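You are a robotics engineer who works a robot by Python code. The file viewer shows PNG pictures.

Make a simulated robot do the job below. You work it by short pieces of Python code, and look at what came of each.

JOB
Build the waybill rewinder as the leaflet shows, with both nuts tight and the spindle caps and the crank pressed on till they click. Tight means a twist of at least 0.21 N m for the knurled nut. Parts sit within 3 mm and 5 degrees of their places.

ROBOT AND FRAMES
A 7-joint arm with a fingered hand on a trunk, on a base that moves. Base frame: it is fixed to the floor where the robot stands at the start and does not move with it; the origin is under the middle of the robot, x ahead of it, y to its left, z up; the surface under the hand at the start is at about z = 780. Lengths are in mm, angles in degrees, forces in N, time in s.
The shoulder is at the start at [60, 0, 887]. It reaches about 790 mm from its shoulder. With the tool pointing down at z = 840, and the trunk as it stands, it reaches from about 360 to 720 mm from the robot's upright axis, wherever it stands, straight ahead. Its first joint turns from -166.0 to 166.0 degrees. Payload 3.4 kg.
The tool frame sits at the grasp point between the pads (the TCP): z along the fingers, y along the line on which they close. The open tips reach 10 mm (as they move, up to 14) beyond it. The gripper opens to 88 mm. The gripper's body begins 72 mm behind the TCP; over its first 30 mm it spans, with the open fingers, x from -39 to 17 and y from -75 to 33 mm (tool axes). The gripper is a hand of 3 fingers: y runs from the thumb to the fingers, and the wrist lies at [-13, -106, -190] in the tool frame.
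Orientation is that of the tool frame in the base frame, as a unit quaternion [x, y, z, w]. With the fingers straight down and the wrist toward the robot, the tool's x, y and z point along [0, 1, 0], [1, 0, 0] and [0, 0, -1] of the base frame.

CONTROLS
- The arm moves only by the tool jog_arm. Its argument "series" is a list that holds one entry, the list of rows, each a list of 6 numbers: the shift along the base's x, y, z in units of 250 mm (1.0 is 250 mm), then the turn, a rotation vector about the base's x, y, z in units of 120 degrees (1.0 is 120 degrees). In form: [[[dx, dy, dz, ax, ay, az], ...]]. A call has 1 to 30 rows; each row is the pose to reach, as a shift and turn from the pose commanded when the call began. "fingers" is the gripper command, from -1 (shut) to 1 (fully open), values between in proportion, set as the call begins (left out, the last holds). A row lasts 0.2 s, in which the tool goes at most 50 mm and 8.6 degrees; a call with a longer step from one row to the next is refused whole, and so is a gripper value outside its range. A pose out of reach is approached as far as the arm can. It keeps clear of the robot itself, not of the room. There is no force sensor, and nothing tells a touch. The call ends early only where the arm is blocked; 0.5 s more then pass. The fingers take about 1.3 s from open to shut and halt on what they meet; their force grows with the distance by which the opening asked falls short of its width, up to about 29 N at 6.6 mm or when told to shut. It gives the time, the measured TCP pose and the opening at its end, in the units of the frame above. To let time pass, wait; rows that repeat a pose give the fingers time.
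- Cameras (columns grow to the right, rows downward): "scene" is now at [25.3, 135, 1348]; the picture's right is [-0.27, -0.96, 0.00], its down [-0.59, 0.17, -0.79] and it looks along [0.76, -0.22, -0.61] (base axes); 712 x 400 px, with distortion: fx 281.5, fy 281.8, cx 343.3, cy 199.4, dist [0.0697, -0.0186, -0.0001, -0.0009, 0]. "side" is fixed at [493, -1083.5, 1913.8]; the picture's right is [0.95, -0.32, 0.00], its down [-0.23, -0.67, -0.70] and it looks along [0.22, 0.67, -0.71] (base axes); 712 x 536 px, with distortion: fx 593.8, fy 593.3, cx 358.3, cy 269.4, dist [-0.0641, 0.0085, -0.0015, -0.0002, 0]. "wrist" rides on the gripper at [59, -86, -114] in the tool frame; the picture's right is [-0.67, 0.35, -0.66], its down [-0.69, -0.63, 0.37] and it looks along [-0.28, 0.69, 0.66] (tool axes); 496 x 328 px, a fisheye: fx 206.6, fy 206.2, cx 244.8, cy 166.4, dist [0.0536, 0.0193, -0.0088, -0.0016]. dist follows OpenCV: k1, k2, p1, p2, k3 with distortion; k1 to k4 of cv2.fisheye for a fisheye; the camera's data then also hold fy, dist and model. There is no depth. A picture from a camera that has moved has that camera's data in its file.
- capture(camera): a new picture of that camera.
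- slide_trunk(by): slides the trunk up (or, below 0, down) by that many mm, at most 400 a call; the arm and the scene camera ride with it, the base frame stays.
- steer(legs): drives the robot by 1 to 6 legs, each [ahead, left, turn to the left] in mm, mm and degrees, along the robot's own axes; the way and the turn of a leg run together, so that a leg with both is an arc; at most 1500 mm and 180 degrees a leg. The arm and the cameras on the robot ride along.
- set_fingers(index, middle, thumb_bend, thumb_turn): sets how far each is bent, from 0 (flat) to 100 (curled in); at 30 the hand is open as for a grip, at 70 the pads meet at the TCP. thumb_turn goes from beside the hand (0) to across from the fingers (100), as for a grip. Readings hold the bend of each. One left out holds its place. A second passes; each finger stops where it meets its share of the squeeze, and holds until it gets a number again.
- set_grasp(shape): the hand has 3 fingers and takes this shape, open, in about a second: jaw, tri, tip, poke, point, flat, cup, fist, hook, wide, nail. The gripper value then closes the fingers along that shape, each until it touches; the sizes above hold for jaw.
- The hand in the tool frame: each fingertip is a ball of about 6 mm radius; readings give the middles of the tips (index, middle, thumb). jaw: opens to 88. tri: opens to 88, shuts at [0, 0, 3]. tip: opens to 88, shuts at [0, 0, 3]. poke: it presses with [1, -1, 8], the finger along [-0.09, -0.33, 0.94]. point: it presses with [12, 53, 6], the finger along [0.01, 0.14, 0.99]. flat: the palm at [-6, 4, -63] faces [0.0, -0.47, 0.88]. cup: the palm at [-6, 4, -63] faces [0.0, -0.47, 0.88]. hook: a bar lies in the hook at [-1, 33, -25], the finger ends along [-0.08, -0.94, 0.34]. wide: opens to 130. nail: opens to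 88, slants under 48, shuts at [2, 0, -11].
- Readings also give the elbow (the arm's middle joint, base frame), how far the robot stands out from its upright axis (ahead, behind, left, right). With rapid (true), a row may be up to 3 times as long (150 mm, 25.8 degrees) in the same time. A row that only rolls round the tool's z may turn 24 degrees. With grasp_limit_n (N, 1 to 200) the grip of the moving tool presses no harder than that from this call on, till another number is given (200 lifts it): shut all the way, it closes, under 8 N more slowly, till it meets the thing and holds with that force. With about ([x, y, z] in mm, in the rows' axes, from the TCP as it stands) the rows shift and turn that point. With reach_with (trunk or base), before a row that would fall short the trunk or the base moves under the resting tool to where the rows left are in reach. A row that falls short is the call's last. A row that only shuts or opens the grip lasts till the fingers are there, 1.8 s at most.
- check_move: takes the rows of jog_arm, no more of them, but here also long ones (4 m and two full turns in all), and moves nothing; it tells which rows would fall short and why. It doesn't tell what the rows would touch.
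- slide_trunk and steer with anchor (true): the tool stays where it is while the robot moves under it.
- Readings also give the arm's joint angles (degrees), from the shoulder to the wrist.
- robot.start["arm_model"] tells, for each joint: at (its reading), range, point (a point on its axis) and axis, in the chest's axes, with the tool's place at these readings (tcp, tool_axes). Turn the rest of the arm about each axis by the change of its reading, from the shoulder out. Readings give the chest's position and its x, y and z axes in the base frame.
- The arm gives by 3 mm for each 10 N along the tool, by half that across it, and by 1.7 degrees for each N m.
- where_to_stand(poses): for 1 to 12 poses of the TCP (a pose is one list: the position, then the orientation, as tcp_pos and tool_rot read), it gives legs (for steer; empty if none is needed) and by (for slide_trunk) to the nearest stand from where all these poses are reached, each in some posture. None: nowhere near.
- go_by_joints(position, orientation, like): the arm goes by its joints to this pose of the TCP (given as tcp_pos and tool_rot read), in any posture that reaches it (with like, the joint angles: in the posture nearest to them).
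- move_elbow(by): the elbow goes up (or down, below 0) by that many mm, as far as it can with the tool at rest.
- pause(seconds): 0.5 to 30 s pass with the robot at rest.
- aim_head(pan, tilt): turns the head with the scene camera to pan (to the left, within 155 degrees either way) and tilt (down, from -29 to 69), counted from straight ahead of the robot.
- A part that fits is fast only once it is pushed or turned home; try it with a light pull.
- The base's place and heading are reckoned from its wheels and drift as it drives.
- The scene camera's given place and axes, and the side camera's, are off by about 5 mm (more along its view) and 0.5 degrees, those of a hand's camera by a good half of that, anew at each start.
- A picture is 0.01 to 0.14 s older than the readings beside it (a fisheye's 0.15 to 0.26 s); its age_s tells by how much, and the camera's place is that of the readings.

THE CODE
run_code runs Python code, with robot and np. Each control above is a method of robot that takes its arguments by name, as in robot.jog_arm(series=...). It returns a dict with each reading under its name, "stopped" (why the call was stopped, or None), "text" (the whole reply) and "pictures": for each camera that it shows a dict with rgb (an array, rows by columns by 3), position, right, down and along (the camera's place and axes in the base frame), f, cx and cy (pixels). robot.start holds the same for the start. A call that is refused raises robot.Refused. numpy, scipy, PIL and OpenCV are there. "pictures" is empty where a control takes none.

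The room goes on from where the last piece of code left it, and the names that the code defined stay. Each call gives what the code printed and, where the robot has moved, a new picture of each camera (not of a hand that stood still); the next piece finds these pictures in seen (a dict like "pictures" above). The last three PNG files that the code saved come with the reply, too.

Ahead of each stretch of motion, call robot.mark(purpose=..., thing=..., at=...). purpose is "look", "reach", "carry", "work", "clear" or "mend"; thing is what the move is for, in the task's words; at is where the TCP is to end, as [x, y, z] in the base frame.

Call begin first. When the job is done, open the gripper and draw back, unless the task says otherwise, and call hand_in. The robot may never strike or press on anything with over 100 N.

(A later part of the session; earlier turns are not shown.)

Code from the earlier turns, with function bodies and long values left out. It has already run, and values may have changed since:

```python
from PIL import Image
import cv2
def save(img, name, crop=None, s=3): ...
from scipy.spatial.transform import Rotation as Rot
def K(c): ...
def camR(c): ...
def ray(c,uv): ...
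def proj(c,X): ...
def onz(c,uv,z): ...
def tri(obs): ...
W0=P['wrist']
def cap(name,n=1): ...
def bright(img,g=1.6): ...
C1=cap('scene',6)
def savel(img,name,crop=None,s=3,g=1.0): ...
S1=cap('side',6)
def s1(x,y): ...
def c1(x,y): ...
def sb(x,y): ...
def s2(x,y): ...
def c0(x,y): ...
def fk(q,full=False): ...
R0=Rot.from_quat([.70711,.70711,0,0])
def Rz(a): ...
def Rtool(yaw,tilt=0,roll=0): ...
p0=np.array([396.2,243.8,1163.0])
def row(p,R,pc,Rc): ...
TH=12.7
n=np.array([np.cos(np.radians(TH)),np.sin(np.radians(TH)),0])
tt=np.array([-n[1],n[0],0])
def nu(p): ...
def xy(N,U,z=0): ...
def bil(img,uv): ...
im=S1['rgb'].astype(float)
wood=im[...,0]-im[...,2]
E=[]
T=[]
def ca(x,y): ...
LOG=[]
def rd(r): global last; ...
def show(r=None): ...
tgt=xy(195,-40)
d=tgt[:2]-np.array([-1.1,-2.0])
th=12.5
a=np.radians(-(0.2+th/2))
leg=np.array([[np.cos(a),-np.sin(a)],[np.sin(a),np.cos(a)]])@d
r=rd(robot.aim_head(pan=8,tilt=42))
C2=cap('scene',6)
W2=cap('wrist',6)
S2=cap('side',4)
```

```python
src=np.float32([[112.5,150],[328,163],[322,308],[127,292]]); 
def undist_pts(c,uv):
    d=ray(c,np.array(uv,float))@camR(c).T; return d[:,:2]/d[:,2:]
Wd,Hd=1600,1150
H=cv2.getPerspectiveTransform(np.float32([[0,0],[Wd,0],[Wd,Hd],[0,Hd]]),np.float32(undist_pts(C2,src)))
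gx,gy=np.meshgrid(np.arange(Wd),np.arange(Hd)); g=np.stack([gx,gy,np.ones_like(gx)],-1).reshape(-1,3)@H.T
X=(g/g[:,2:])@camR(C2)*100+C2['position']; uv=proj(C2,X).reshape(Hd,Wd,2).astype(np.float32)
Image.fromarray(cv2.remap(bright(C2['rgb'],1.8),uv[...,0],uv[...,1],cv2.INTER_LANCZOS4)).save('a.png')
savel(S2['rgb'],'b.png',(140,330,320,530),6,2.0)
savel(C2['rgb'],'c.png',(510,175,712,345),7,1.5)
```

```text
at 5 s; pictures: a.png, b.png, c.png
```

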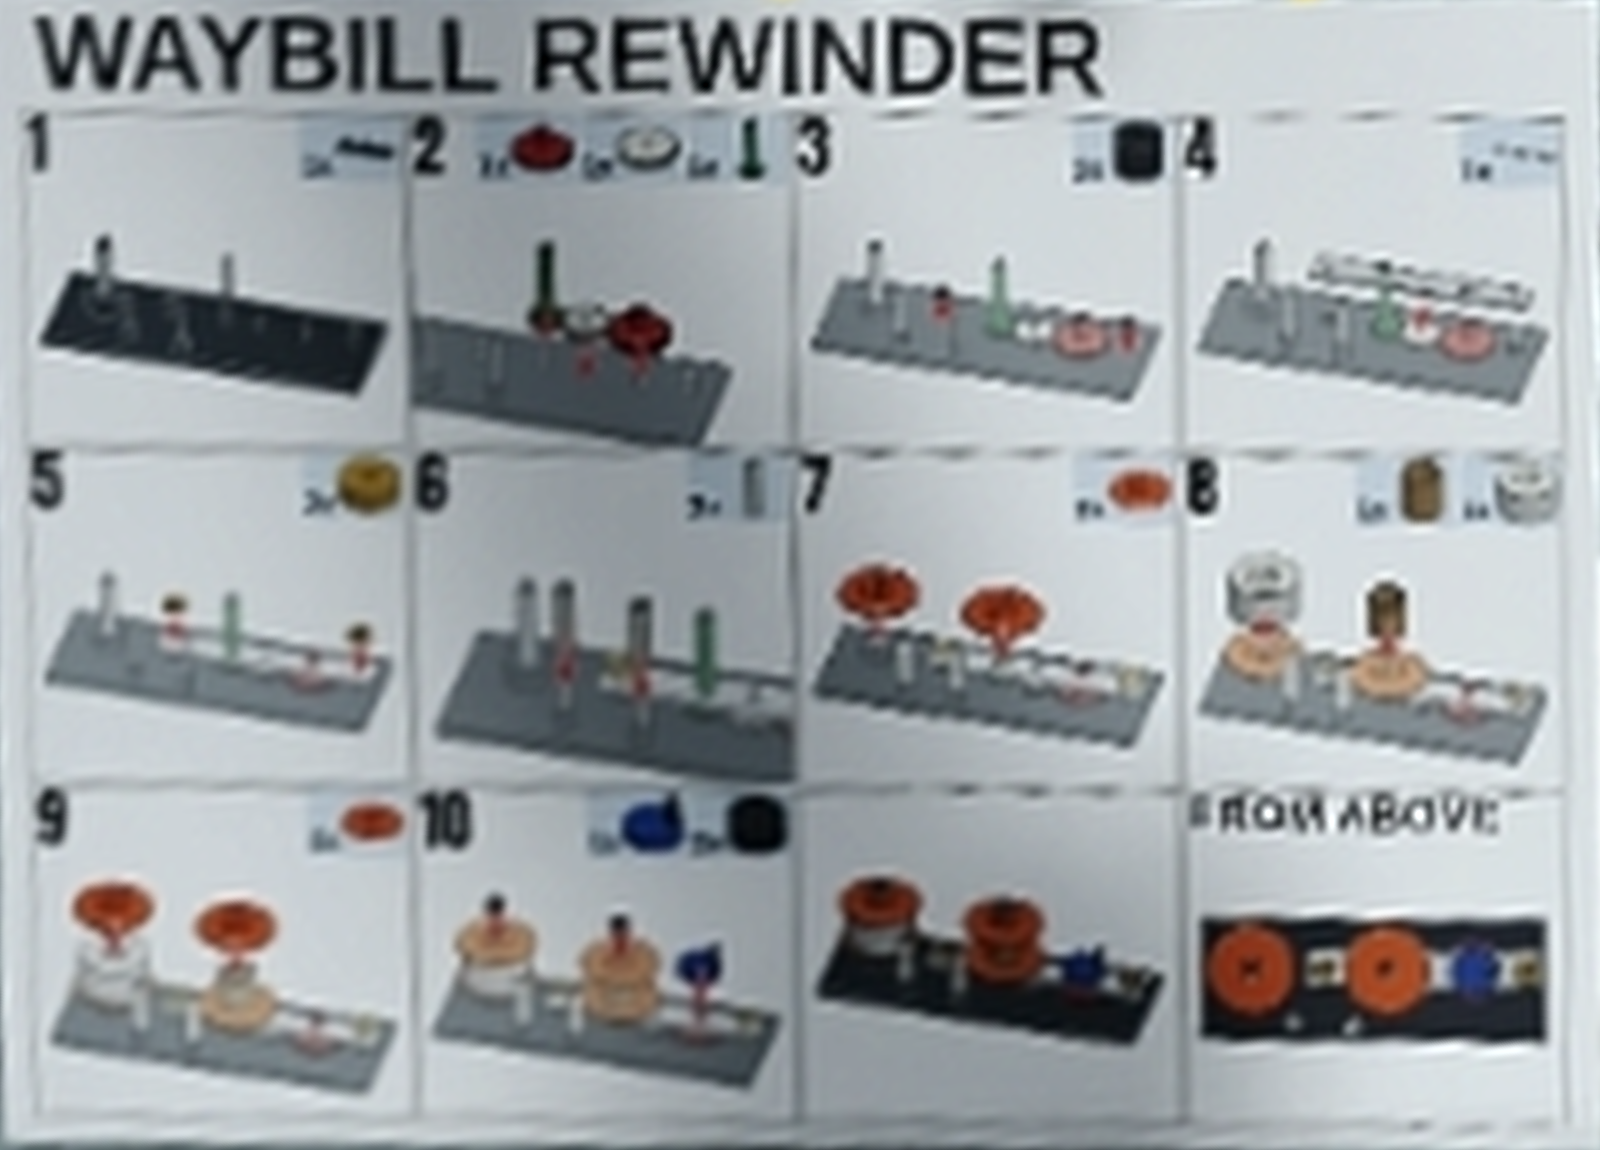

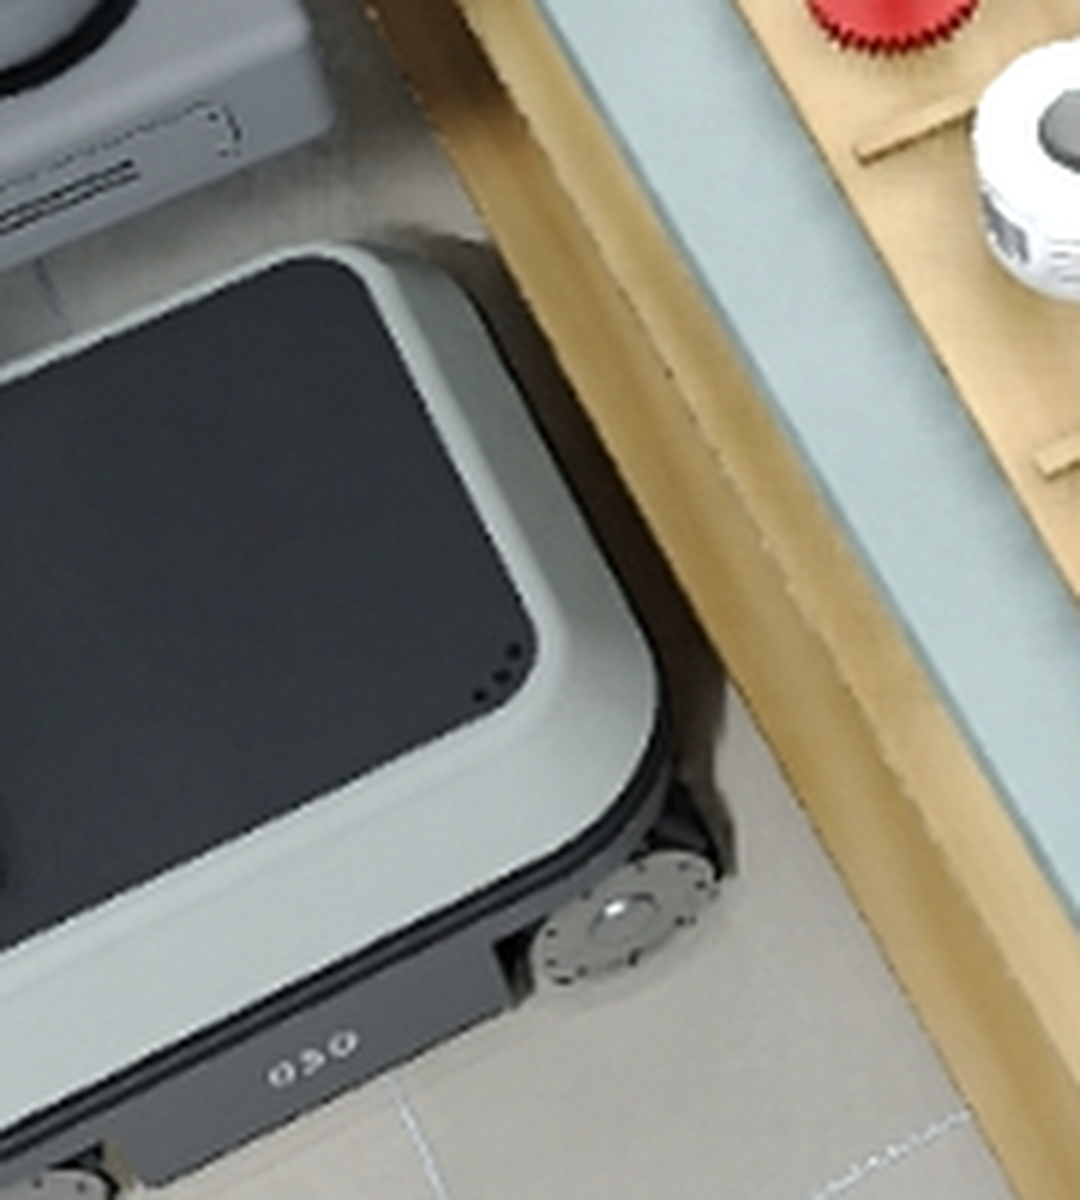

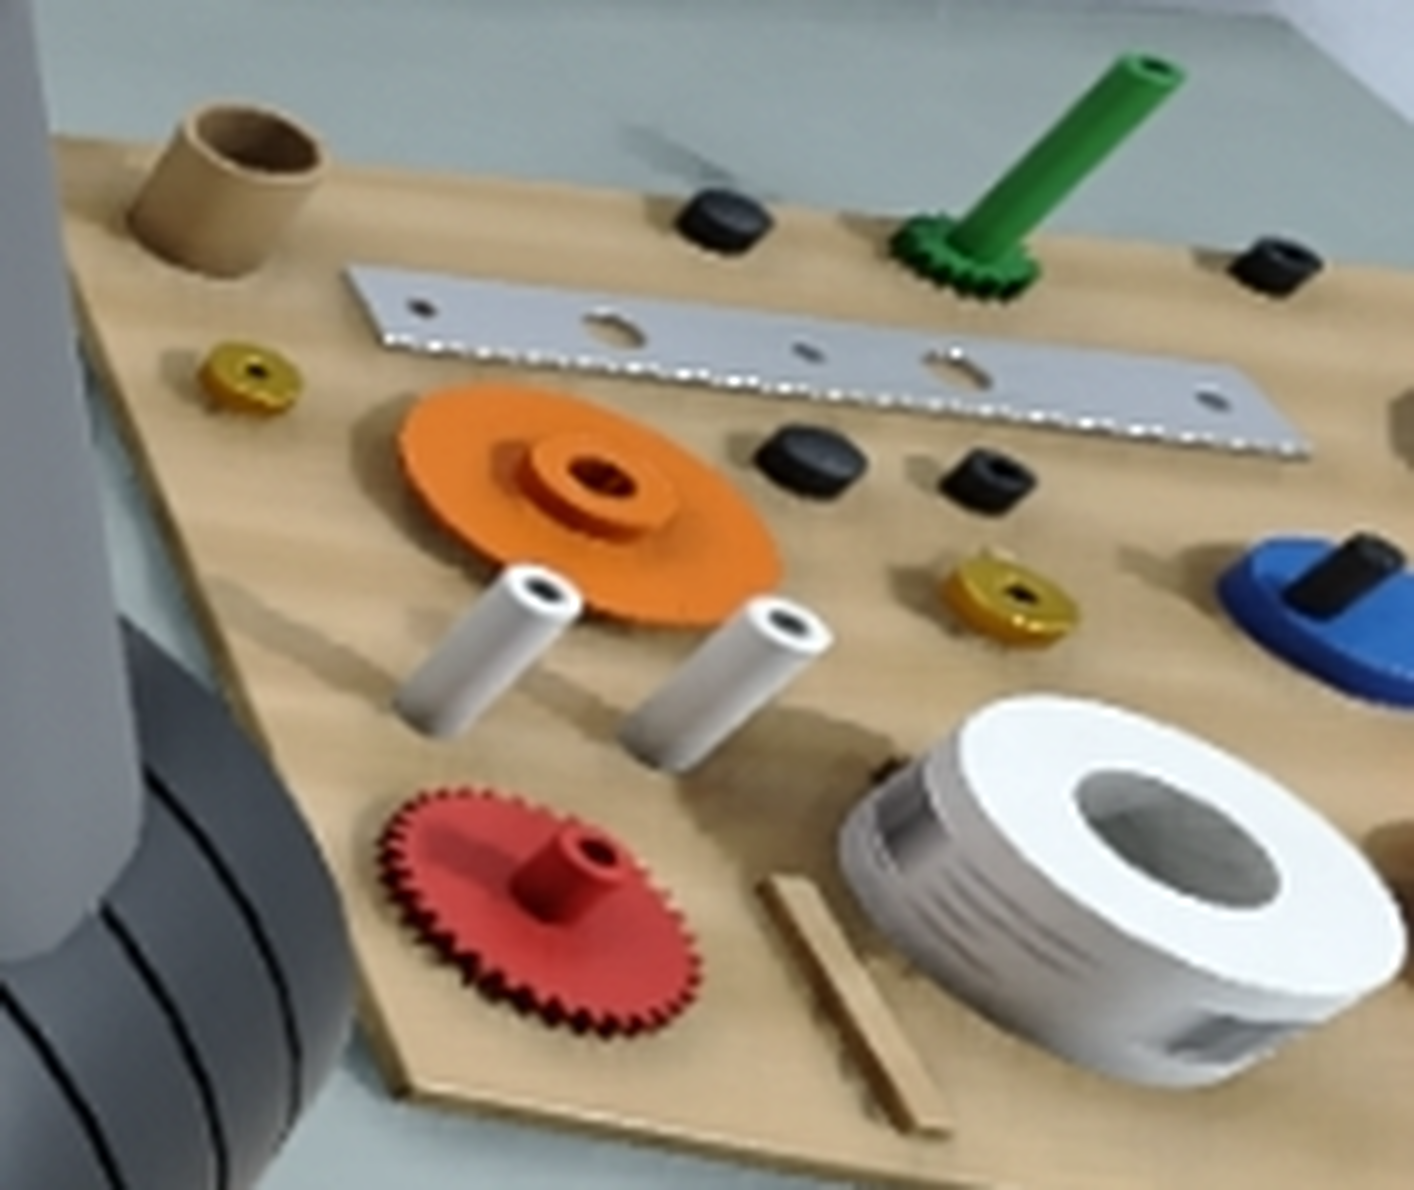

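```python
from scipy.spatial.transform import Slerp
def pose(r=None):
    r=r or last
    return np.array(r['tcp_pos'],float),Rot.from_quat(r['tool_rot'])
def plan(p0,Ra,wps,v=180,w=38,acc=350,blend=25):
    # wps: list of (p,R[,v]) ; returns list of (p,R) each 0.2 s
    Ps=[np.array(p0,float)]+[np.array(x[0],float) for x in wps]; Rs=[Ra]
    for x in wps: Rs.append(x[1] if x[1] is not None else Rs[-1])
    Vs=[x[2] if len(x)>2 else v for x in wps]
    m=len(Ps)-1; sl=Slerp(np.arange(m+1),Rot.concatenate(Rs))
    L=[np.linalg.norm(Ps[i+1]-Ps[i]) for i in range(m)]
    s=np.linspace(0,m,m*200+1)
    Pd=np.stack([np.interp(s,np.arange(m+1),[p[k] for p in Ps]) for k in range(3)],1)
    for i in range(1,m):
        if L[i-1]<1e-6 or L[i]<1e-6: continue
        b=min(blend,.45*L[i-1],.45*L[i]); s0=i-b/L[i-1]; s1_=i+b/L[i]
        A=Ps[i]+(Ps[i-1]-Ps[i])*b/L[i-1]; B=Ps[i]+(Ps[i+1]-Ps[i])*b/L[i]
        k=(s>s0)&(s<s1_); tq=np.where(s[k]<i,.5*(s[k]-s0)/(i-s0),.5+.5*(s[k]-i)/(s1_-i))[:,None]
        Pd[k]=(1-tq)**2*A+2*tq*(1-tq)*Ps[i]+tq**2*B
    Rd=sl(s); da=np.degrees((Rd[1:]*Rd[:-1].inv()).magnitude()); dp=np.linalg.norm(np.diff(Pd,axis=0),axis=1)
    ds=np.maximum(np.maximum(dp,da*2.0),1e-6)
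    vl=np.array(Vs,float)[np.minimum(s[:-1].astype(int),m-1)]
    vl=ds/np.maximum(np.maximum(dp/vl,da/w),1e-9)
    vv=np.r_[0,np.minimum(vl[1:],vl[:-1]),0]
    for i in range(len(ds)): vv[i+1]=min(vv[i+1],np.sqrt(vv[i]**2+2*acc*ds[i]))
    for i in range(len(ds)-1,-1,-1): vv[i]=min(vv[i],np.sqrt(vv[i+1]**2+2*acc*ds[i]))
    T=np.r_[0,np.cumsum(2*ds/np.maximum(vv[1:]+vv[:-1],1e-6))]
    N=max(1,int(np.ceil(T[-1]/0.2))); ts=np.arange(1,N+1)*T[-1]/N
    ss=np.clip(np.interp(ts,T,s),0,m)
    return [(np.array([np.interp(x,s,Pd[:,k]) for k in range(3)]),sl(x)) for x in ss]
def run_rows(seq,p0,Ra,fingers=None,check=True,hold=0,**kw):
    seq=list(seq)+[seq[-1]]*hold
    pc,Rc=p0,Ra
    for i in range(0,len(seq),30):
        ch=seq[i:i+30]; rows=[[float(a) for a in row(p,R,pc,Rc)] for p,R in ch]
        if check:
            t=robot.check_move(series=[rows])['text']
            if 'every row is in reach' not in t: print('CHECK:',t); raise RuntimeError('not in reach')
        k=dict(kw)
        if fingers is not None and i==0: k['fingers']=float(fingers)
        r=rd(robot.jog_arm(series=[rows],**k)); pc,Rc=ch[-1]
        if r['stopped']: print('STOPPED',r['stopped']); break
    return r
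def go(wps,fingers=None,v=180,w=38,acc=350,blend=25,check=True,hold=0,quiet=False,**kw):
    p0,Ra=pose(); seq=plan(p0,Ra,wps,v,w,acc,blend)
    r=run_rows(seq,p0,Ra,fingers,check,hold,**kw)
    p,R=pose()
    if not quiet: print('rows',len(seq),'tcp',p,'err',p-seq[-1][0],'rerr',np.round(np.degrees((R*seq[-1][1].inv()).as_rotvec()),2).tolist(),'gap',r['finger_gap'],'q',r['joint angles'],'chestz',r['chest position'][2])
    return r
def gapcmd(g): return g/44.0-1
VIEWS={}
def snap(name,cams=('wrist',),n=5):
    d={c:cap(c,n) for c in cams}; d['r']=LOG[-1]; VIEWS[name]=d; return d
VIEWS['v2']={'wrist':W2,'scene':C2,'side':S2,'r':LOG[-1]}
robot.mark(purpose='reach',thing='base plate',at=[909,215,815])
r=rd(robot.slide_trunk(by=160,anchor=True)); show()
go([(xy(770,70,1030),Rtool(16,4))],fingers=gapcmd(40))
snap('p1',('wrist','scene','side'))
go([(xy(880,30,945),Rtool(16,10))])
snap('p2',('wrist','scene','side'))
savel(VIEWS['p1']['wrist']['rgb'],'a.png',None,3,1.4)
savel(VIEWS['p2']['wrist']['rgb'],'b.png',None,3,1.4)
```

```text
t 7.6 tcp [539.1, 323.7, 1162.8] rot [0.631, 0.776, 0.0, 0.002] gap 87.5 bend [30.0, 30.0, 30.0, 97.0] 
  q [-40.8, -3.8, 4.0, 91.9, -27.4, 66.3, 50.3] base [203.0, 3.8, 11.7] chest [200.9, 4.3, 1046.6] stopped None
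rows 10 tcp [ 736.7  238.5 1030.1] err [0.9 0.9 0.1] rerr [-0.01, 0.15, -0.06] gap 39.0 q [-20.3, 15.6, -7.5, 94.8, -8.8, 29.6, 15.9] chestz 1046.5
rows 7 tcp [850.6 221.3 946.7] err [-1.3 -1.4  1.7] rerr [0.13, 0.1, 0.09] gap 39.0 q [-7.6, 40.2, -1.6, 76.4, -2.3, 16.6, 4.6] chestz 1046.1
at 12 s; pictures: scene, wrist, side, a.png, b.png
```

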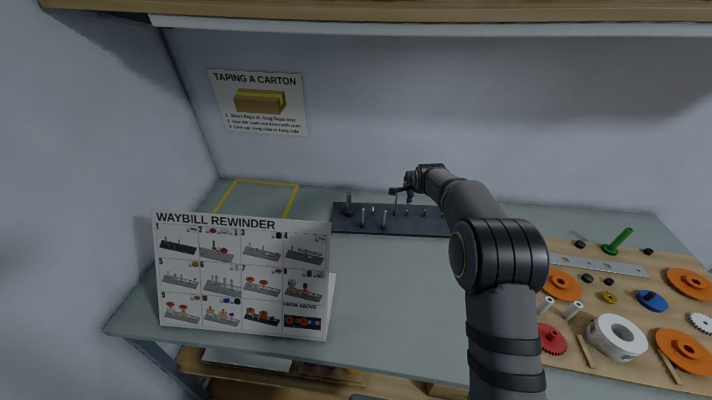

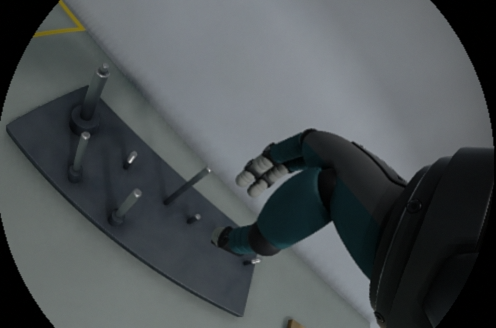

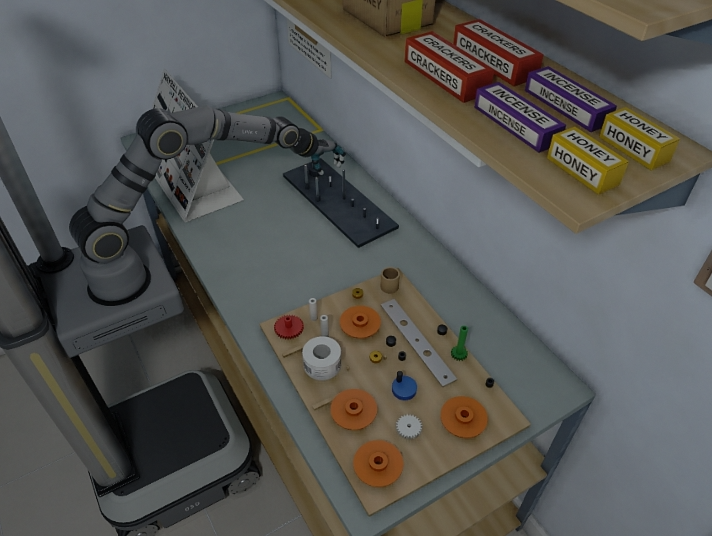

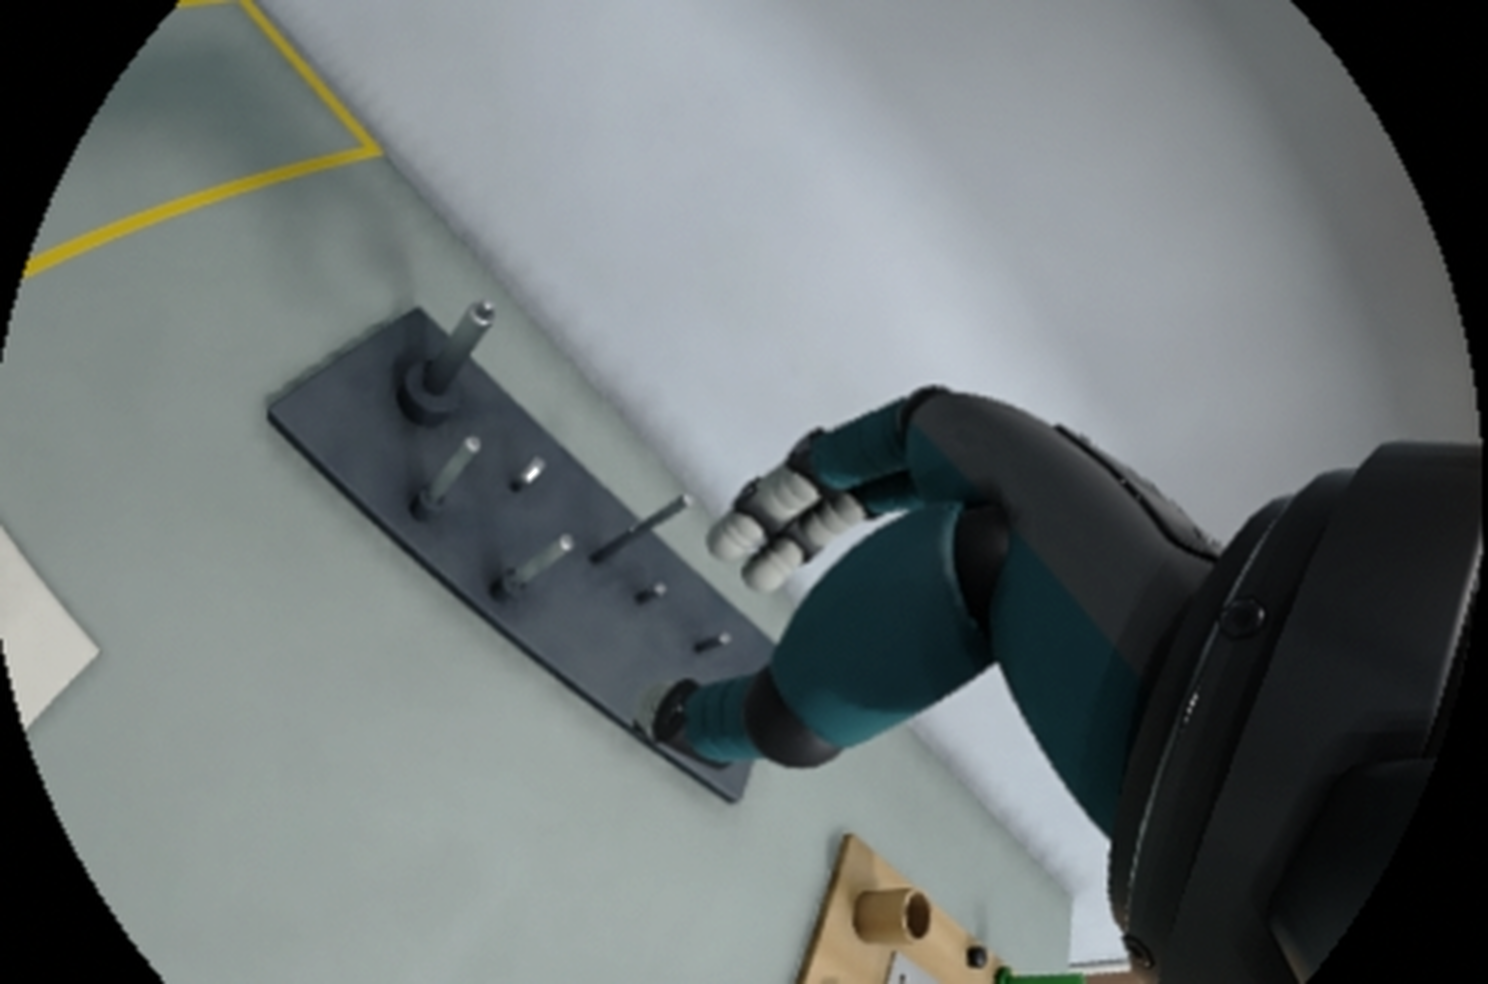

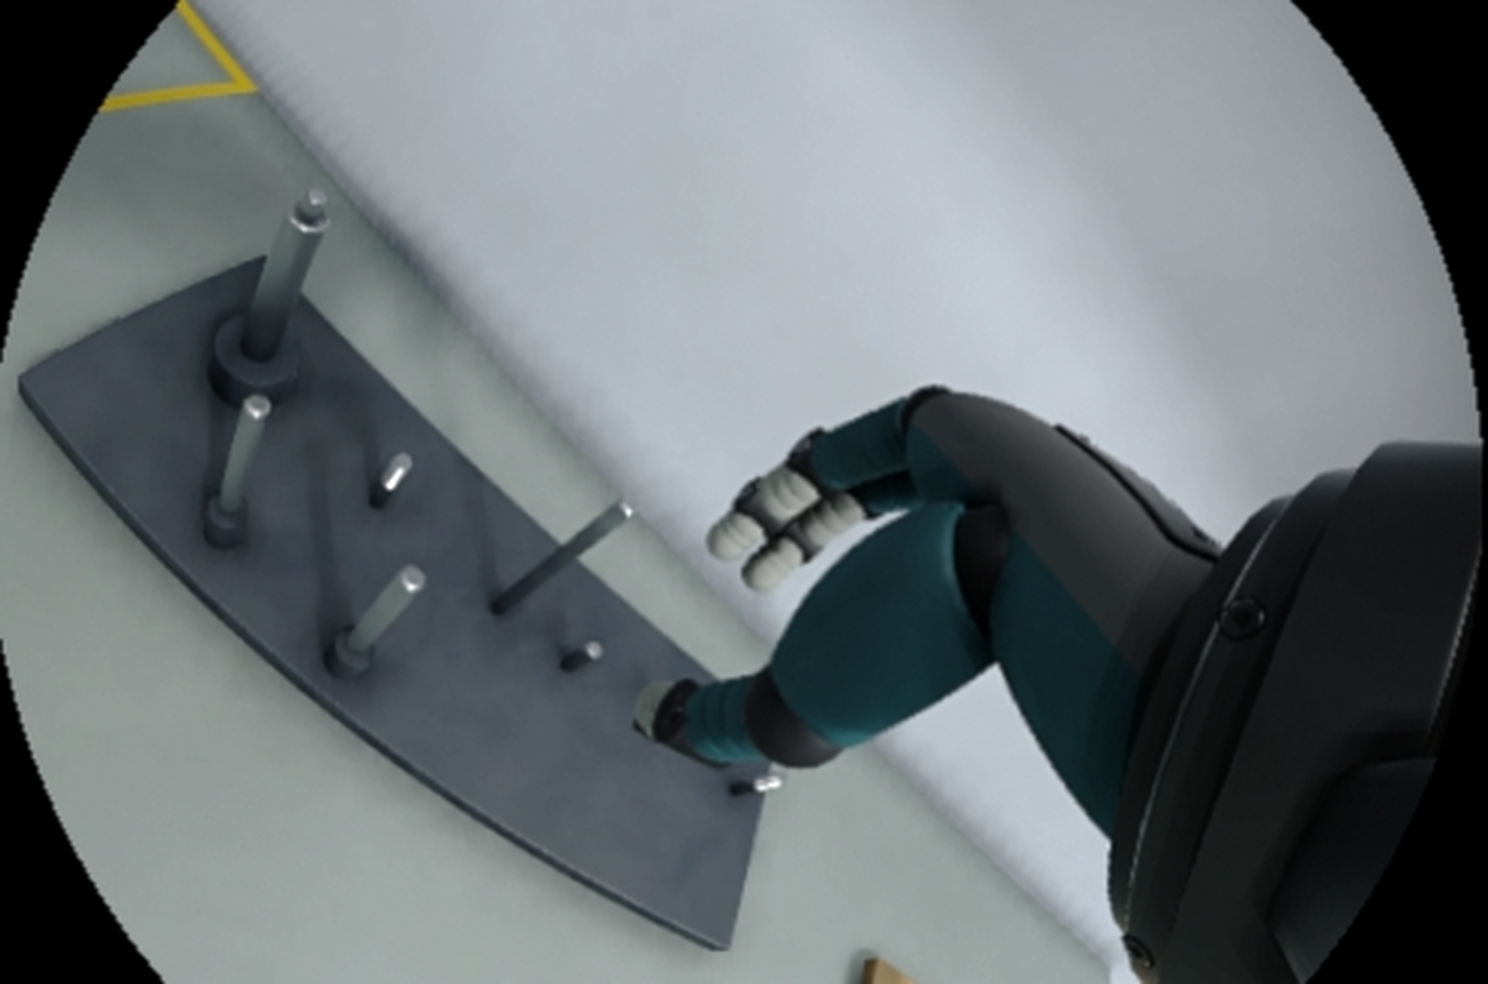

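```python
def zoom(c,name,crop,s,g=1.6,pts=None,grid=10):
    x0,y0,x1,y1=crop
    im=cv2.resize(bright(c['rgb'][y0:y1,x0:x1],g),None,fx=s,fy=s,interpolation=cv2.INTER_CUBIC)
    if pts is not None:
        for item in pts:
            uv,col=item
            for u,v in np.reshape(uv,(-1,2)):
                cv2.circle(im,(int(round((u-x0+.5)*s-.5)),int(round((v-y0+.5)*s-.5))),1,col,-1)
    if name: Image.fromarray(im).save(name)
    return im
def unz(crop,s): return lambda x,y:(crop[0]+(x+.5)/s-.5,crop[1]+(y+.5)/s-.5)
zoom(VIEWS['p1']['wrist'],'a.png',(80,90,270,275),7,1.8)
zoom(VIEWS['p2']['wrist'],'b.png',(0,55,170,235),8,1.8)
zoom(VIEWS['p2']['wrist'],'c.png',(140,155,290,325),8,1.8)
print(last['fingertips'],last['bend'])
```

```text
[[5.1, 25.1, 3.5], [-8.5, 26.9, 3.3], [-0.6, -27.1, 3.6]] [52.0, 52.0, 53.0, 100.0]
at 12 s; pictures: a.png, b.png, c.png
```

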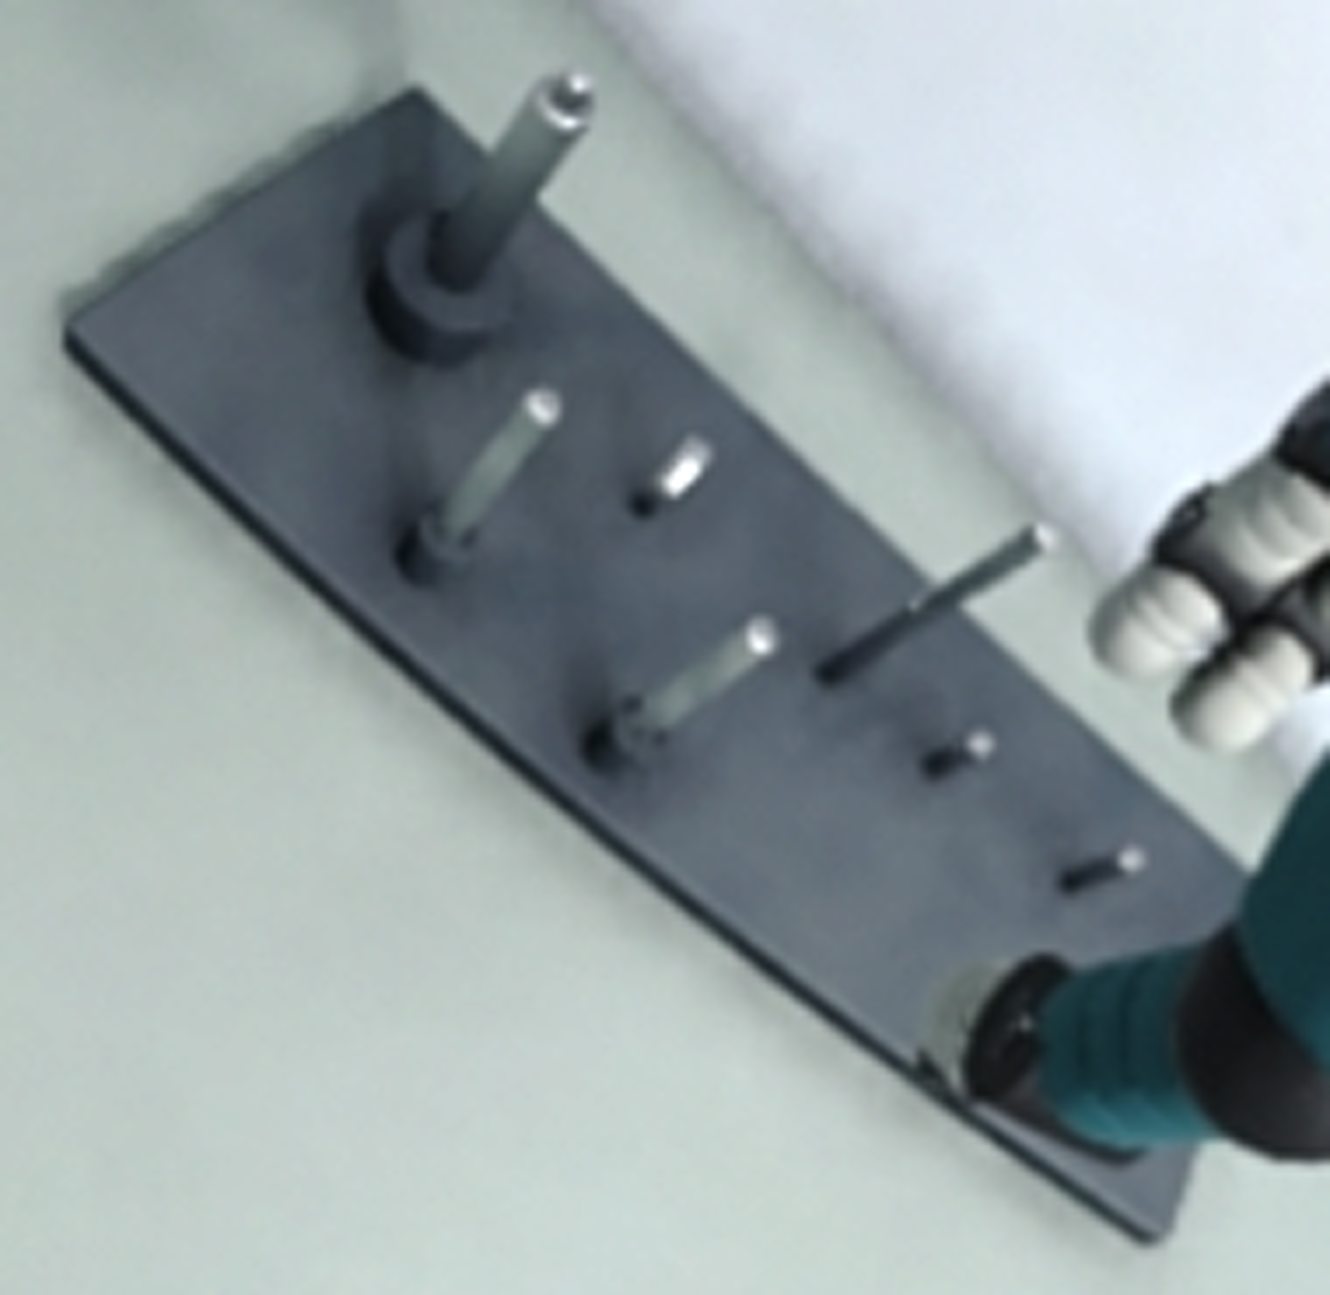

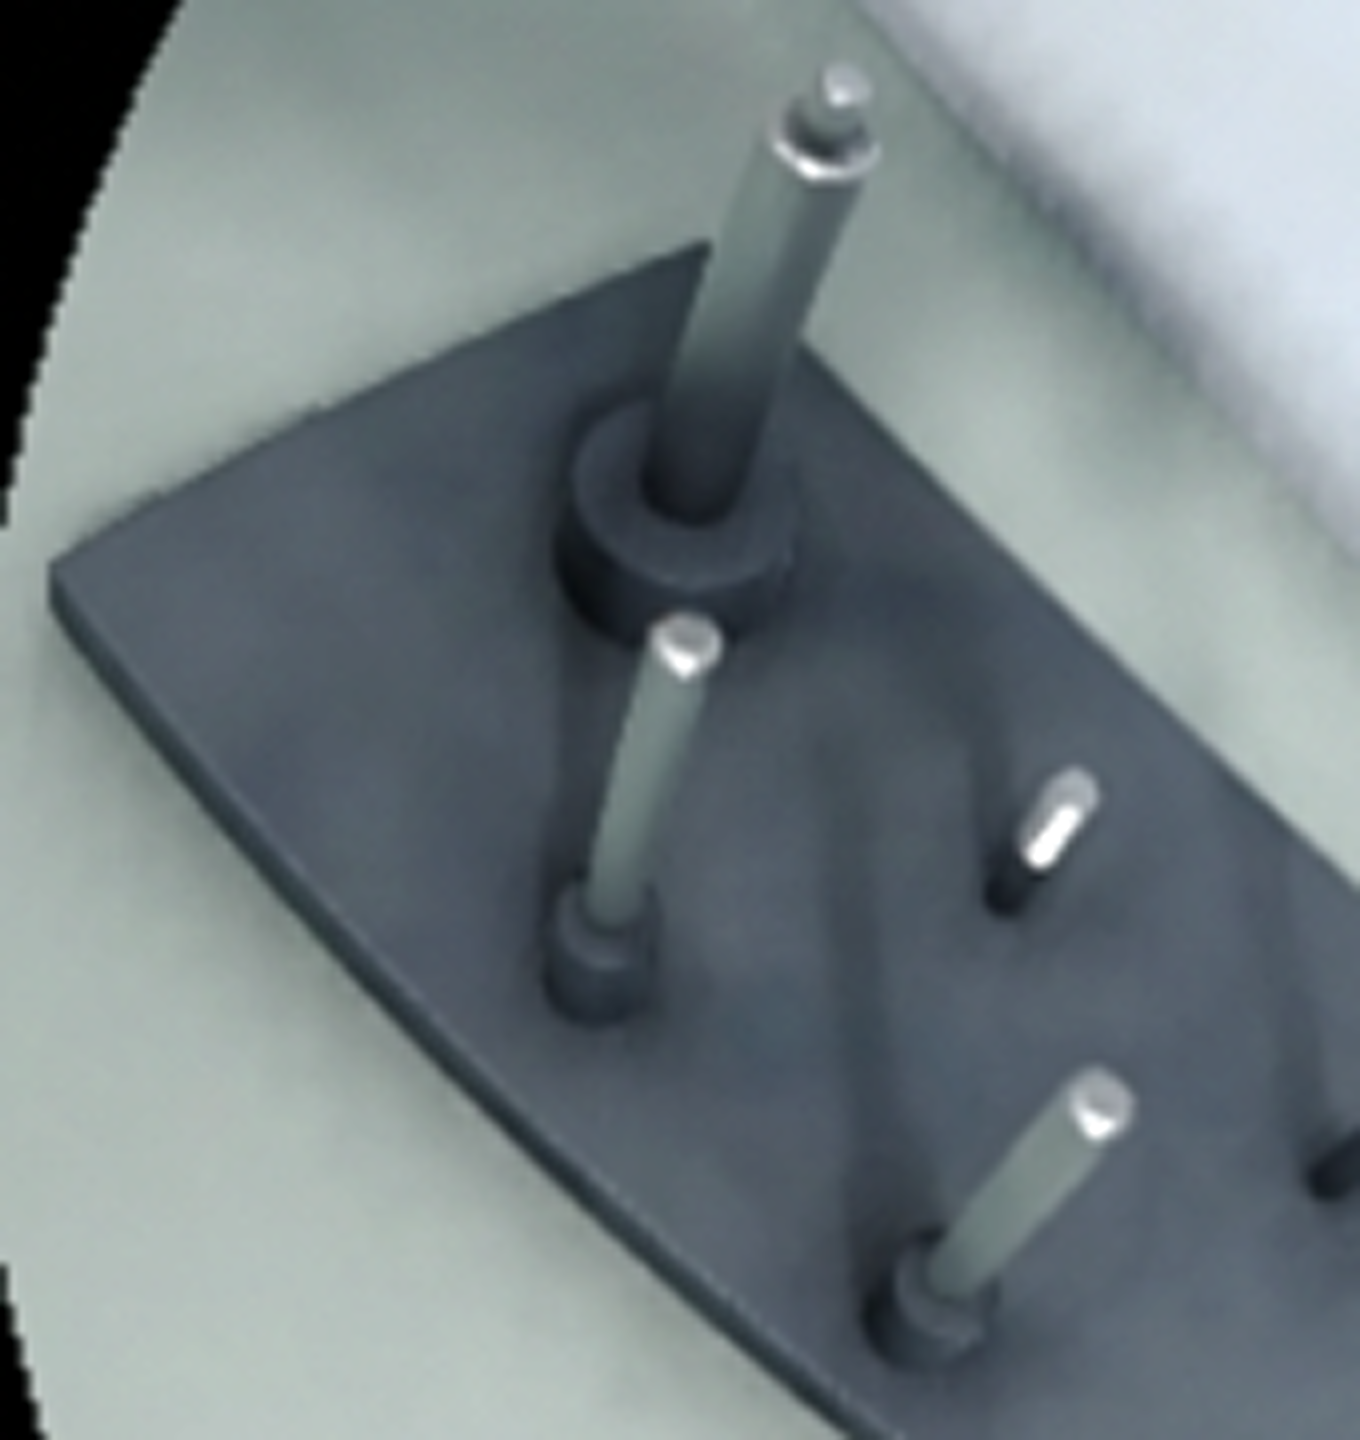

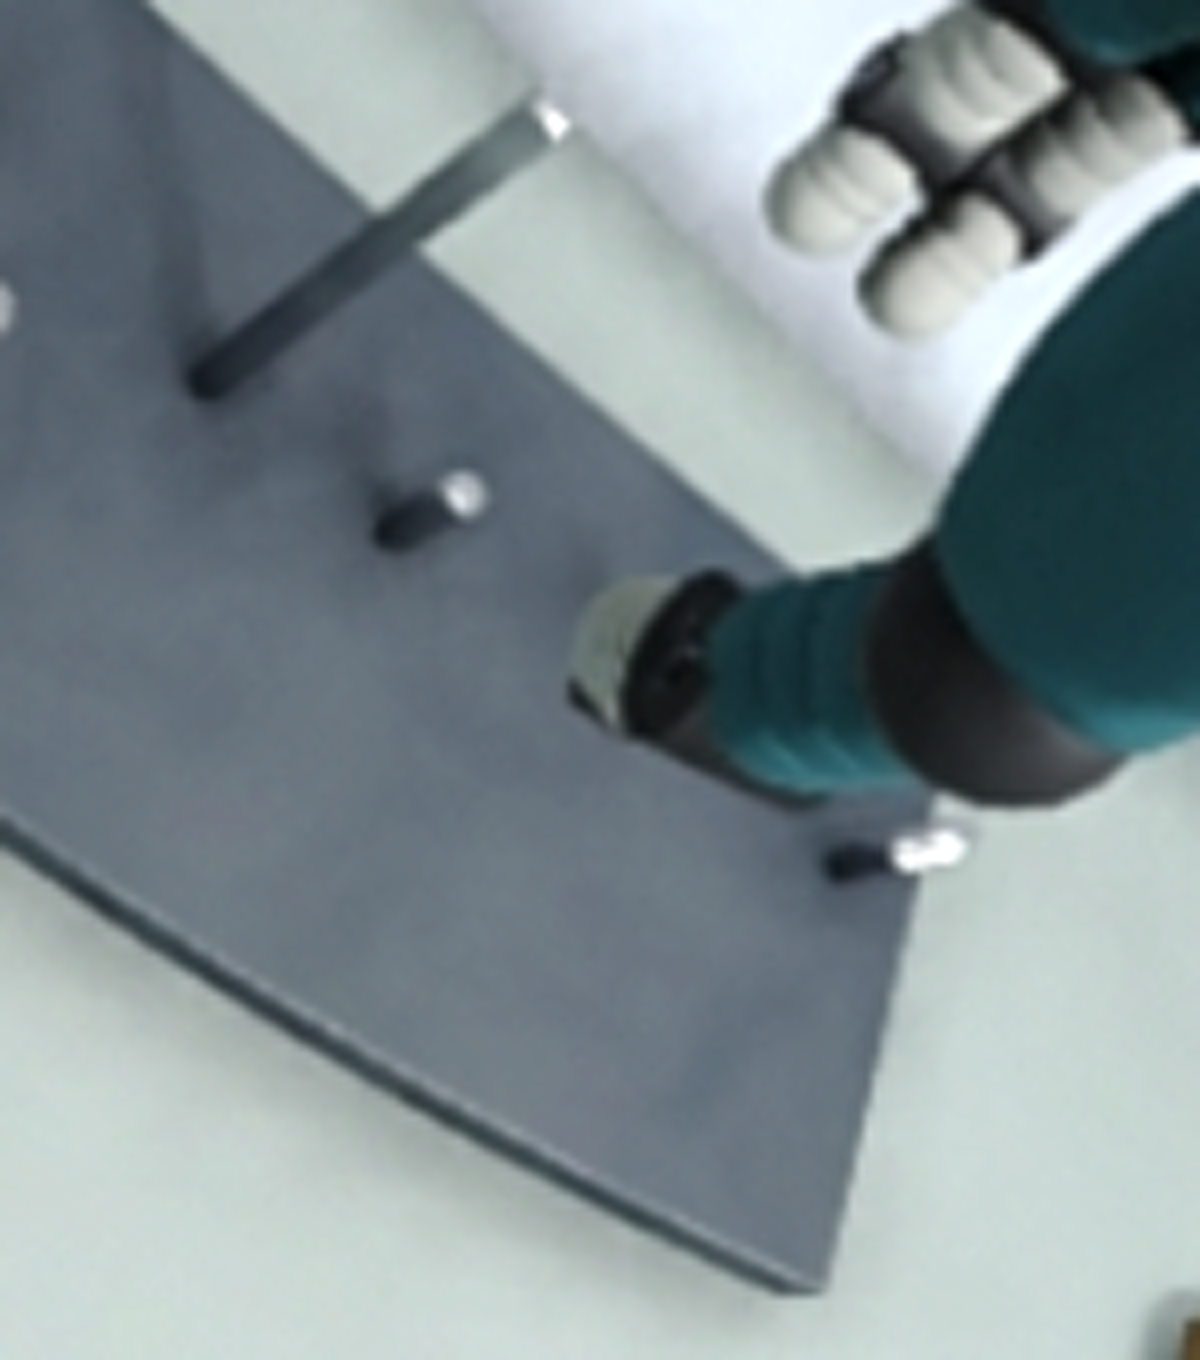

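```python
from scipy.optimize import least_squares
Wp1=VIEWS['p1']['wrist'];Wp2=VIEWS['p2']['wrist']
u1=unz((80,90),7);u2=unz((0,55),8);u3=unz((140,155),8)
obsP1=dict(sup_t=u1(574,86),rA_t=u1(543,405),rB_t=u1(762,636),sL_t=u1(697,452),lo_t=u1(1044,535),id_t=u1(981,745),re_t=u1(1131,860),
 sL_b=u1(644,502),lo_b=u1(828,672),id_b=u1(935,767),re_b=u1(1070,880),cA=u1(66,327),cD=u1(417,87),cB=u1(1165,1233))
obsP2=dict(sup_t=u2(845,83),rA_t=u2(687,643),rB_t=u2(1101,1101),sL_t=u2(1078,789),lo_t=u3(556,114),id_t=u3(465,493),sR_t=u3(955,845),
 sL_b=u2(1005,897),lo_b=u3(205,381),id_b=u3(393,531),sR_b=u3(843,864),cA=u2(51,567),cD=u2(708,240),cB=u3(826,1281))
for k in obsP1:
    if k in obsP2: 
        X,e=tri([(Wp1,obsP1[k]),(Wp2,obsP2[k])]); print(k,X,nu(X),e)
zoom(W2,'a.png',(155,115,275,230),10,1.8)
zoom(W0,'b.png',(160,65,275,170),10,1.8)
zoom(VIEWS['p1']['scene'],'c.png',(320,175,470,245),9,1.8)
```

```text
sup_t [855.6 408.8 899.8] [924.5 210.7 899.8] [array([ 1.1, -0.9]), array([-1.8,  1.4])]
rA_t [814.8 346.2 876.8] [871.  158.6 876.8] [array([ 0.3, -0.5]), array([-0.5,  0.9])]
rB_t [831.4 277.7 874.2] [872.1  88.1 874.2] [array([ 0.1, -0.6]), array([-0.2,  1. ])]
sL_t [885.2 331.5 826.3] [936.4 128.7 826.3] [array([ 0.3, -0.6]), array([-0.5,  0.9])]
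lo_t [896.3 258.7 904.5] [931.3  55.3 904.5] [array([ 0.5, -0.2]), array([-0.9,  0.4])]
id_t [943.7 212.3 787. ] [967.3  -0.3 787. ] [array([-0.2, -0.5]), array([0.3, 0.7])]
sL_b [885.3 331.9 791.1] [936.6 129.1 791.1] [array([ 0.1, -0.1]), array([-0.1,  0.2])]
lo_b [911.8 260.  784.4] [946.6  53.2 784.4] [array([ 0. , -0.3]), array([-0. ,  0.5])]
id_b [937.9 213.9 768.3] [962.    2.4 768.3] [array([-0.2, -0.4]), array([0.3, 0.6])]
cA [761.3 444.1 790.2] [840.3 265.9 790.2] [array([ 0.2, -0.6]), array([-0.4,  0.9])]
cD [896.2 483.8 793.4] [980.6 274.9 793.4] [array([ 0.5, -0.5]), array([-0.6,  0.7])]
cB [885.2  52.2 786.3] [ 875.  -143.7  786.3] [array([ 0.8, -0.1]), array([-1.1,  0.2])]
at 12 s; pictures: a.png, b.png, c.png
```

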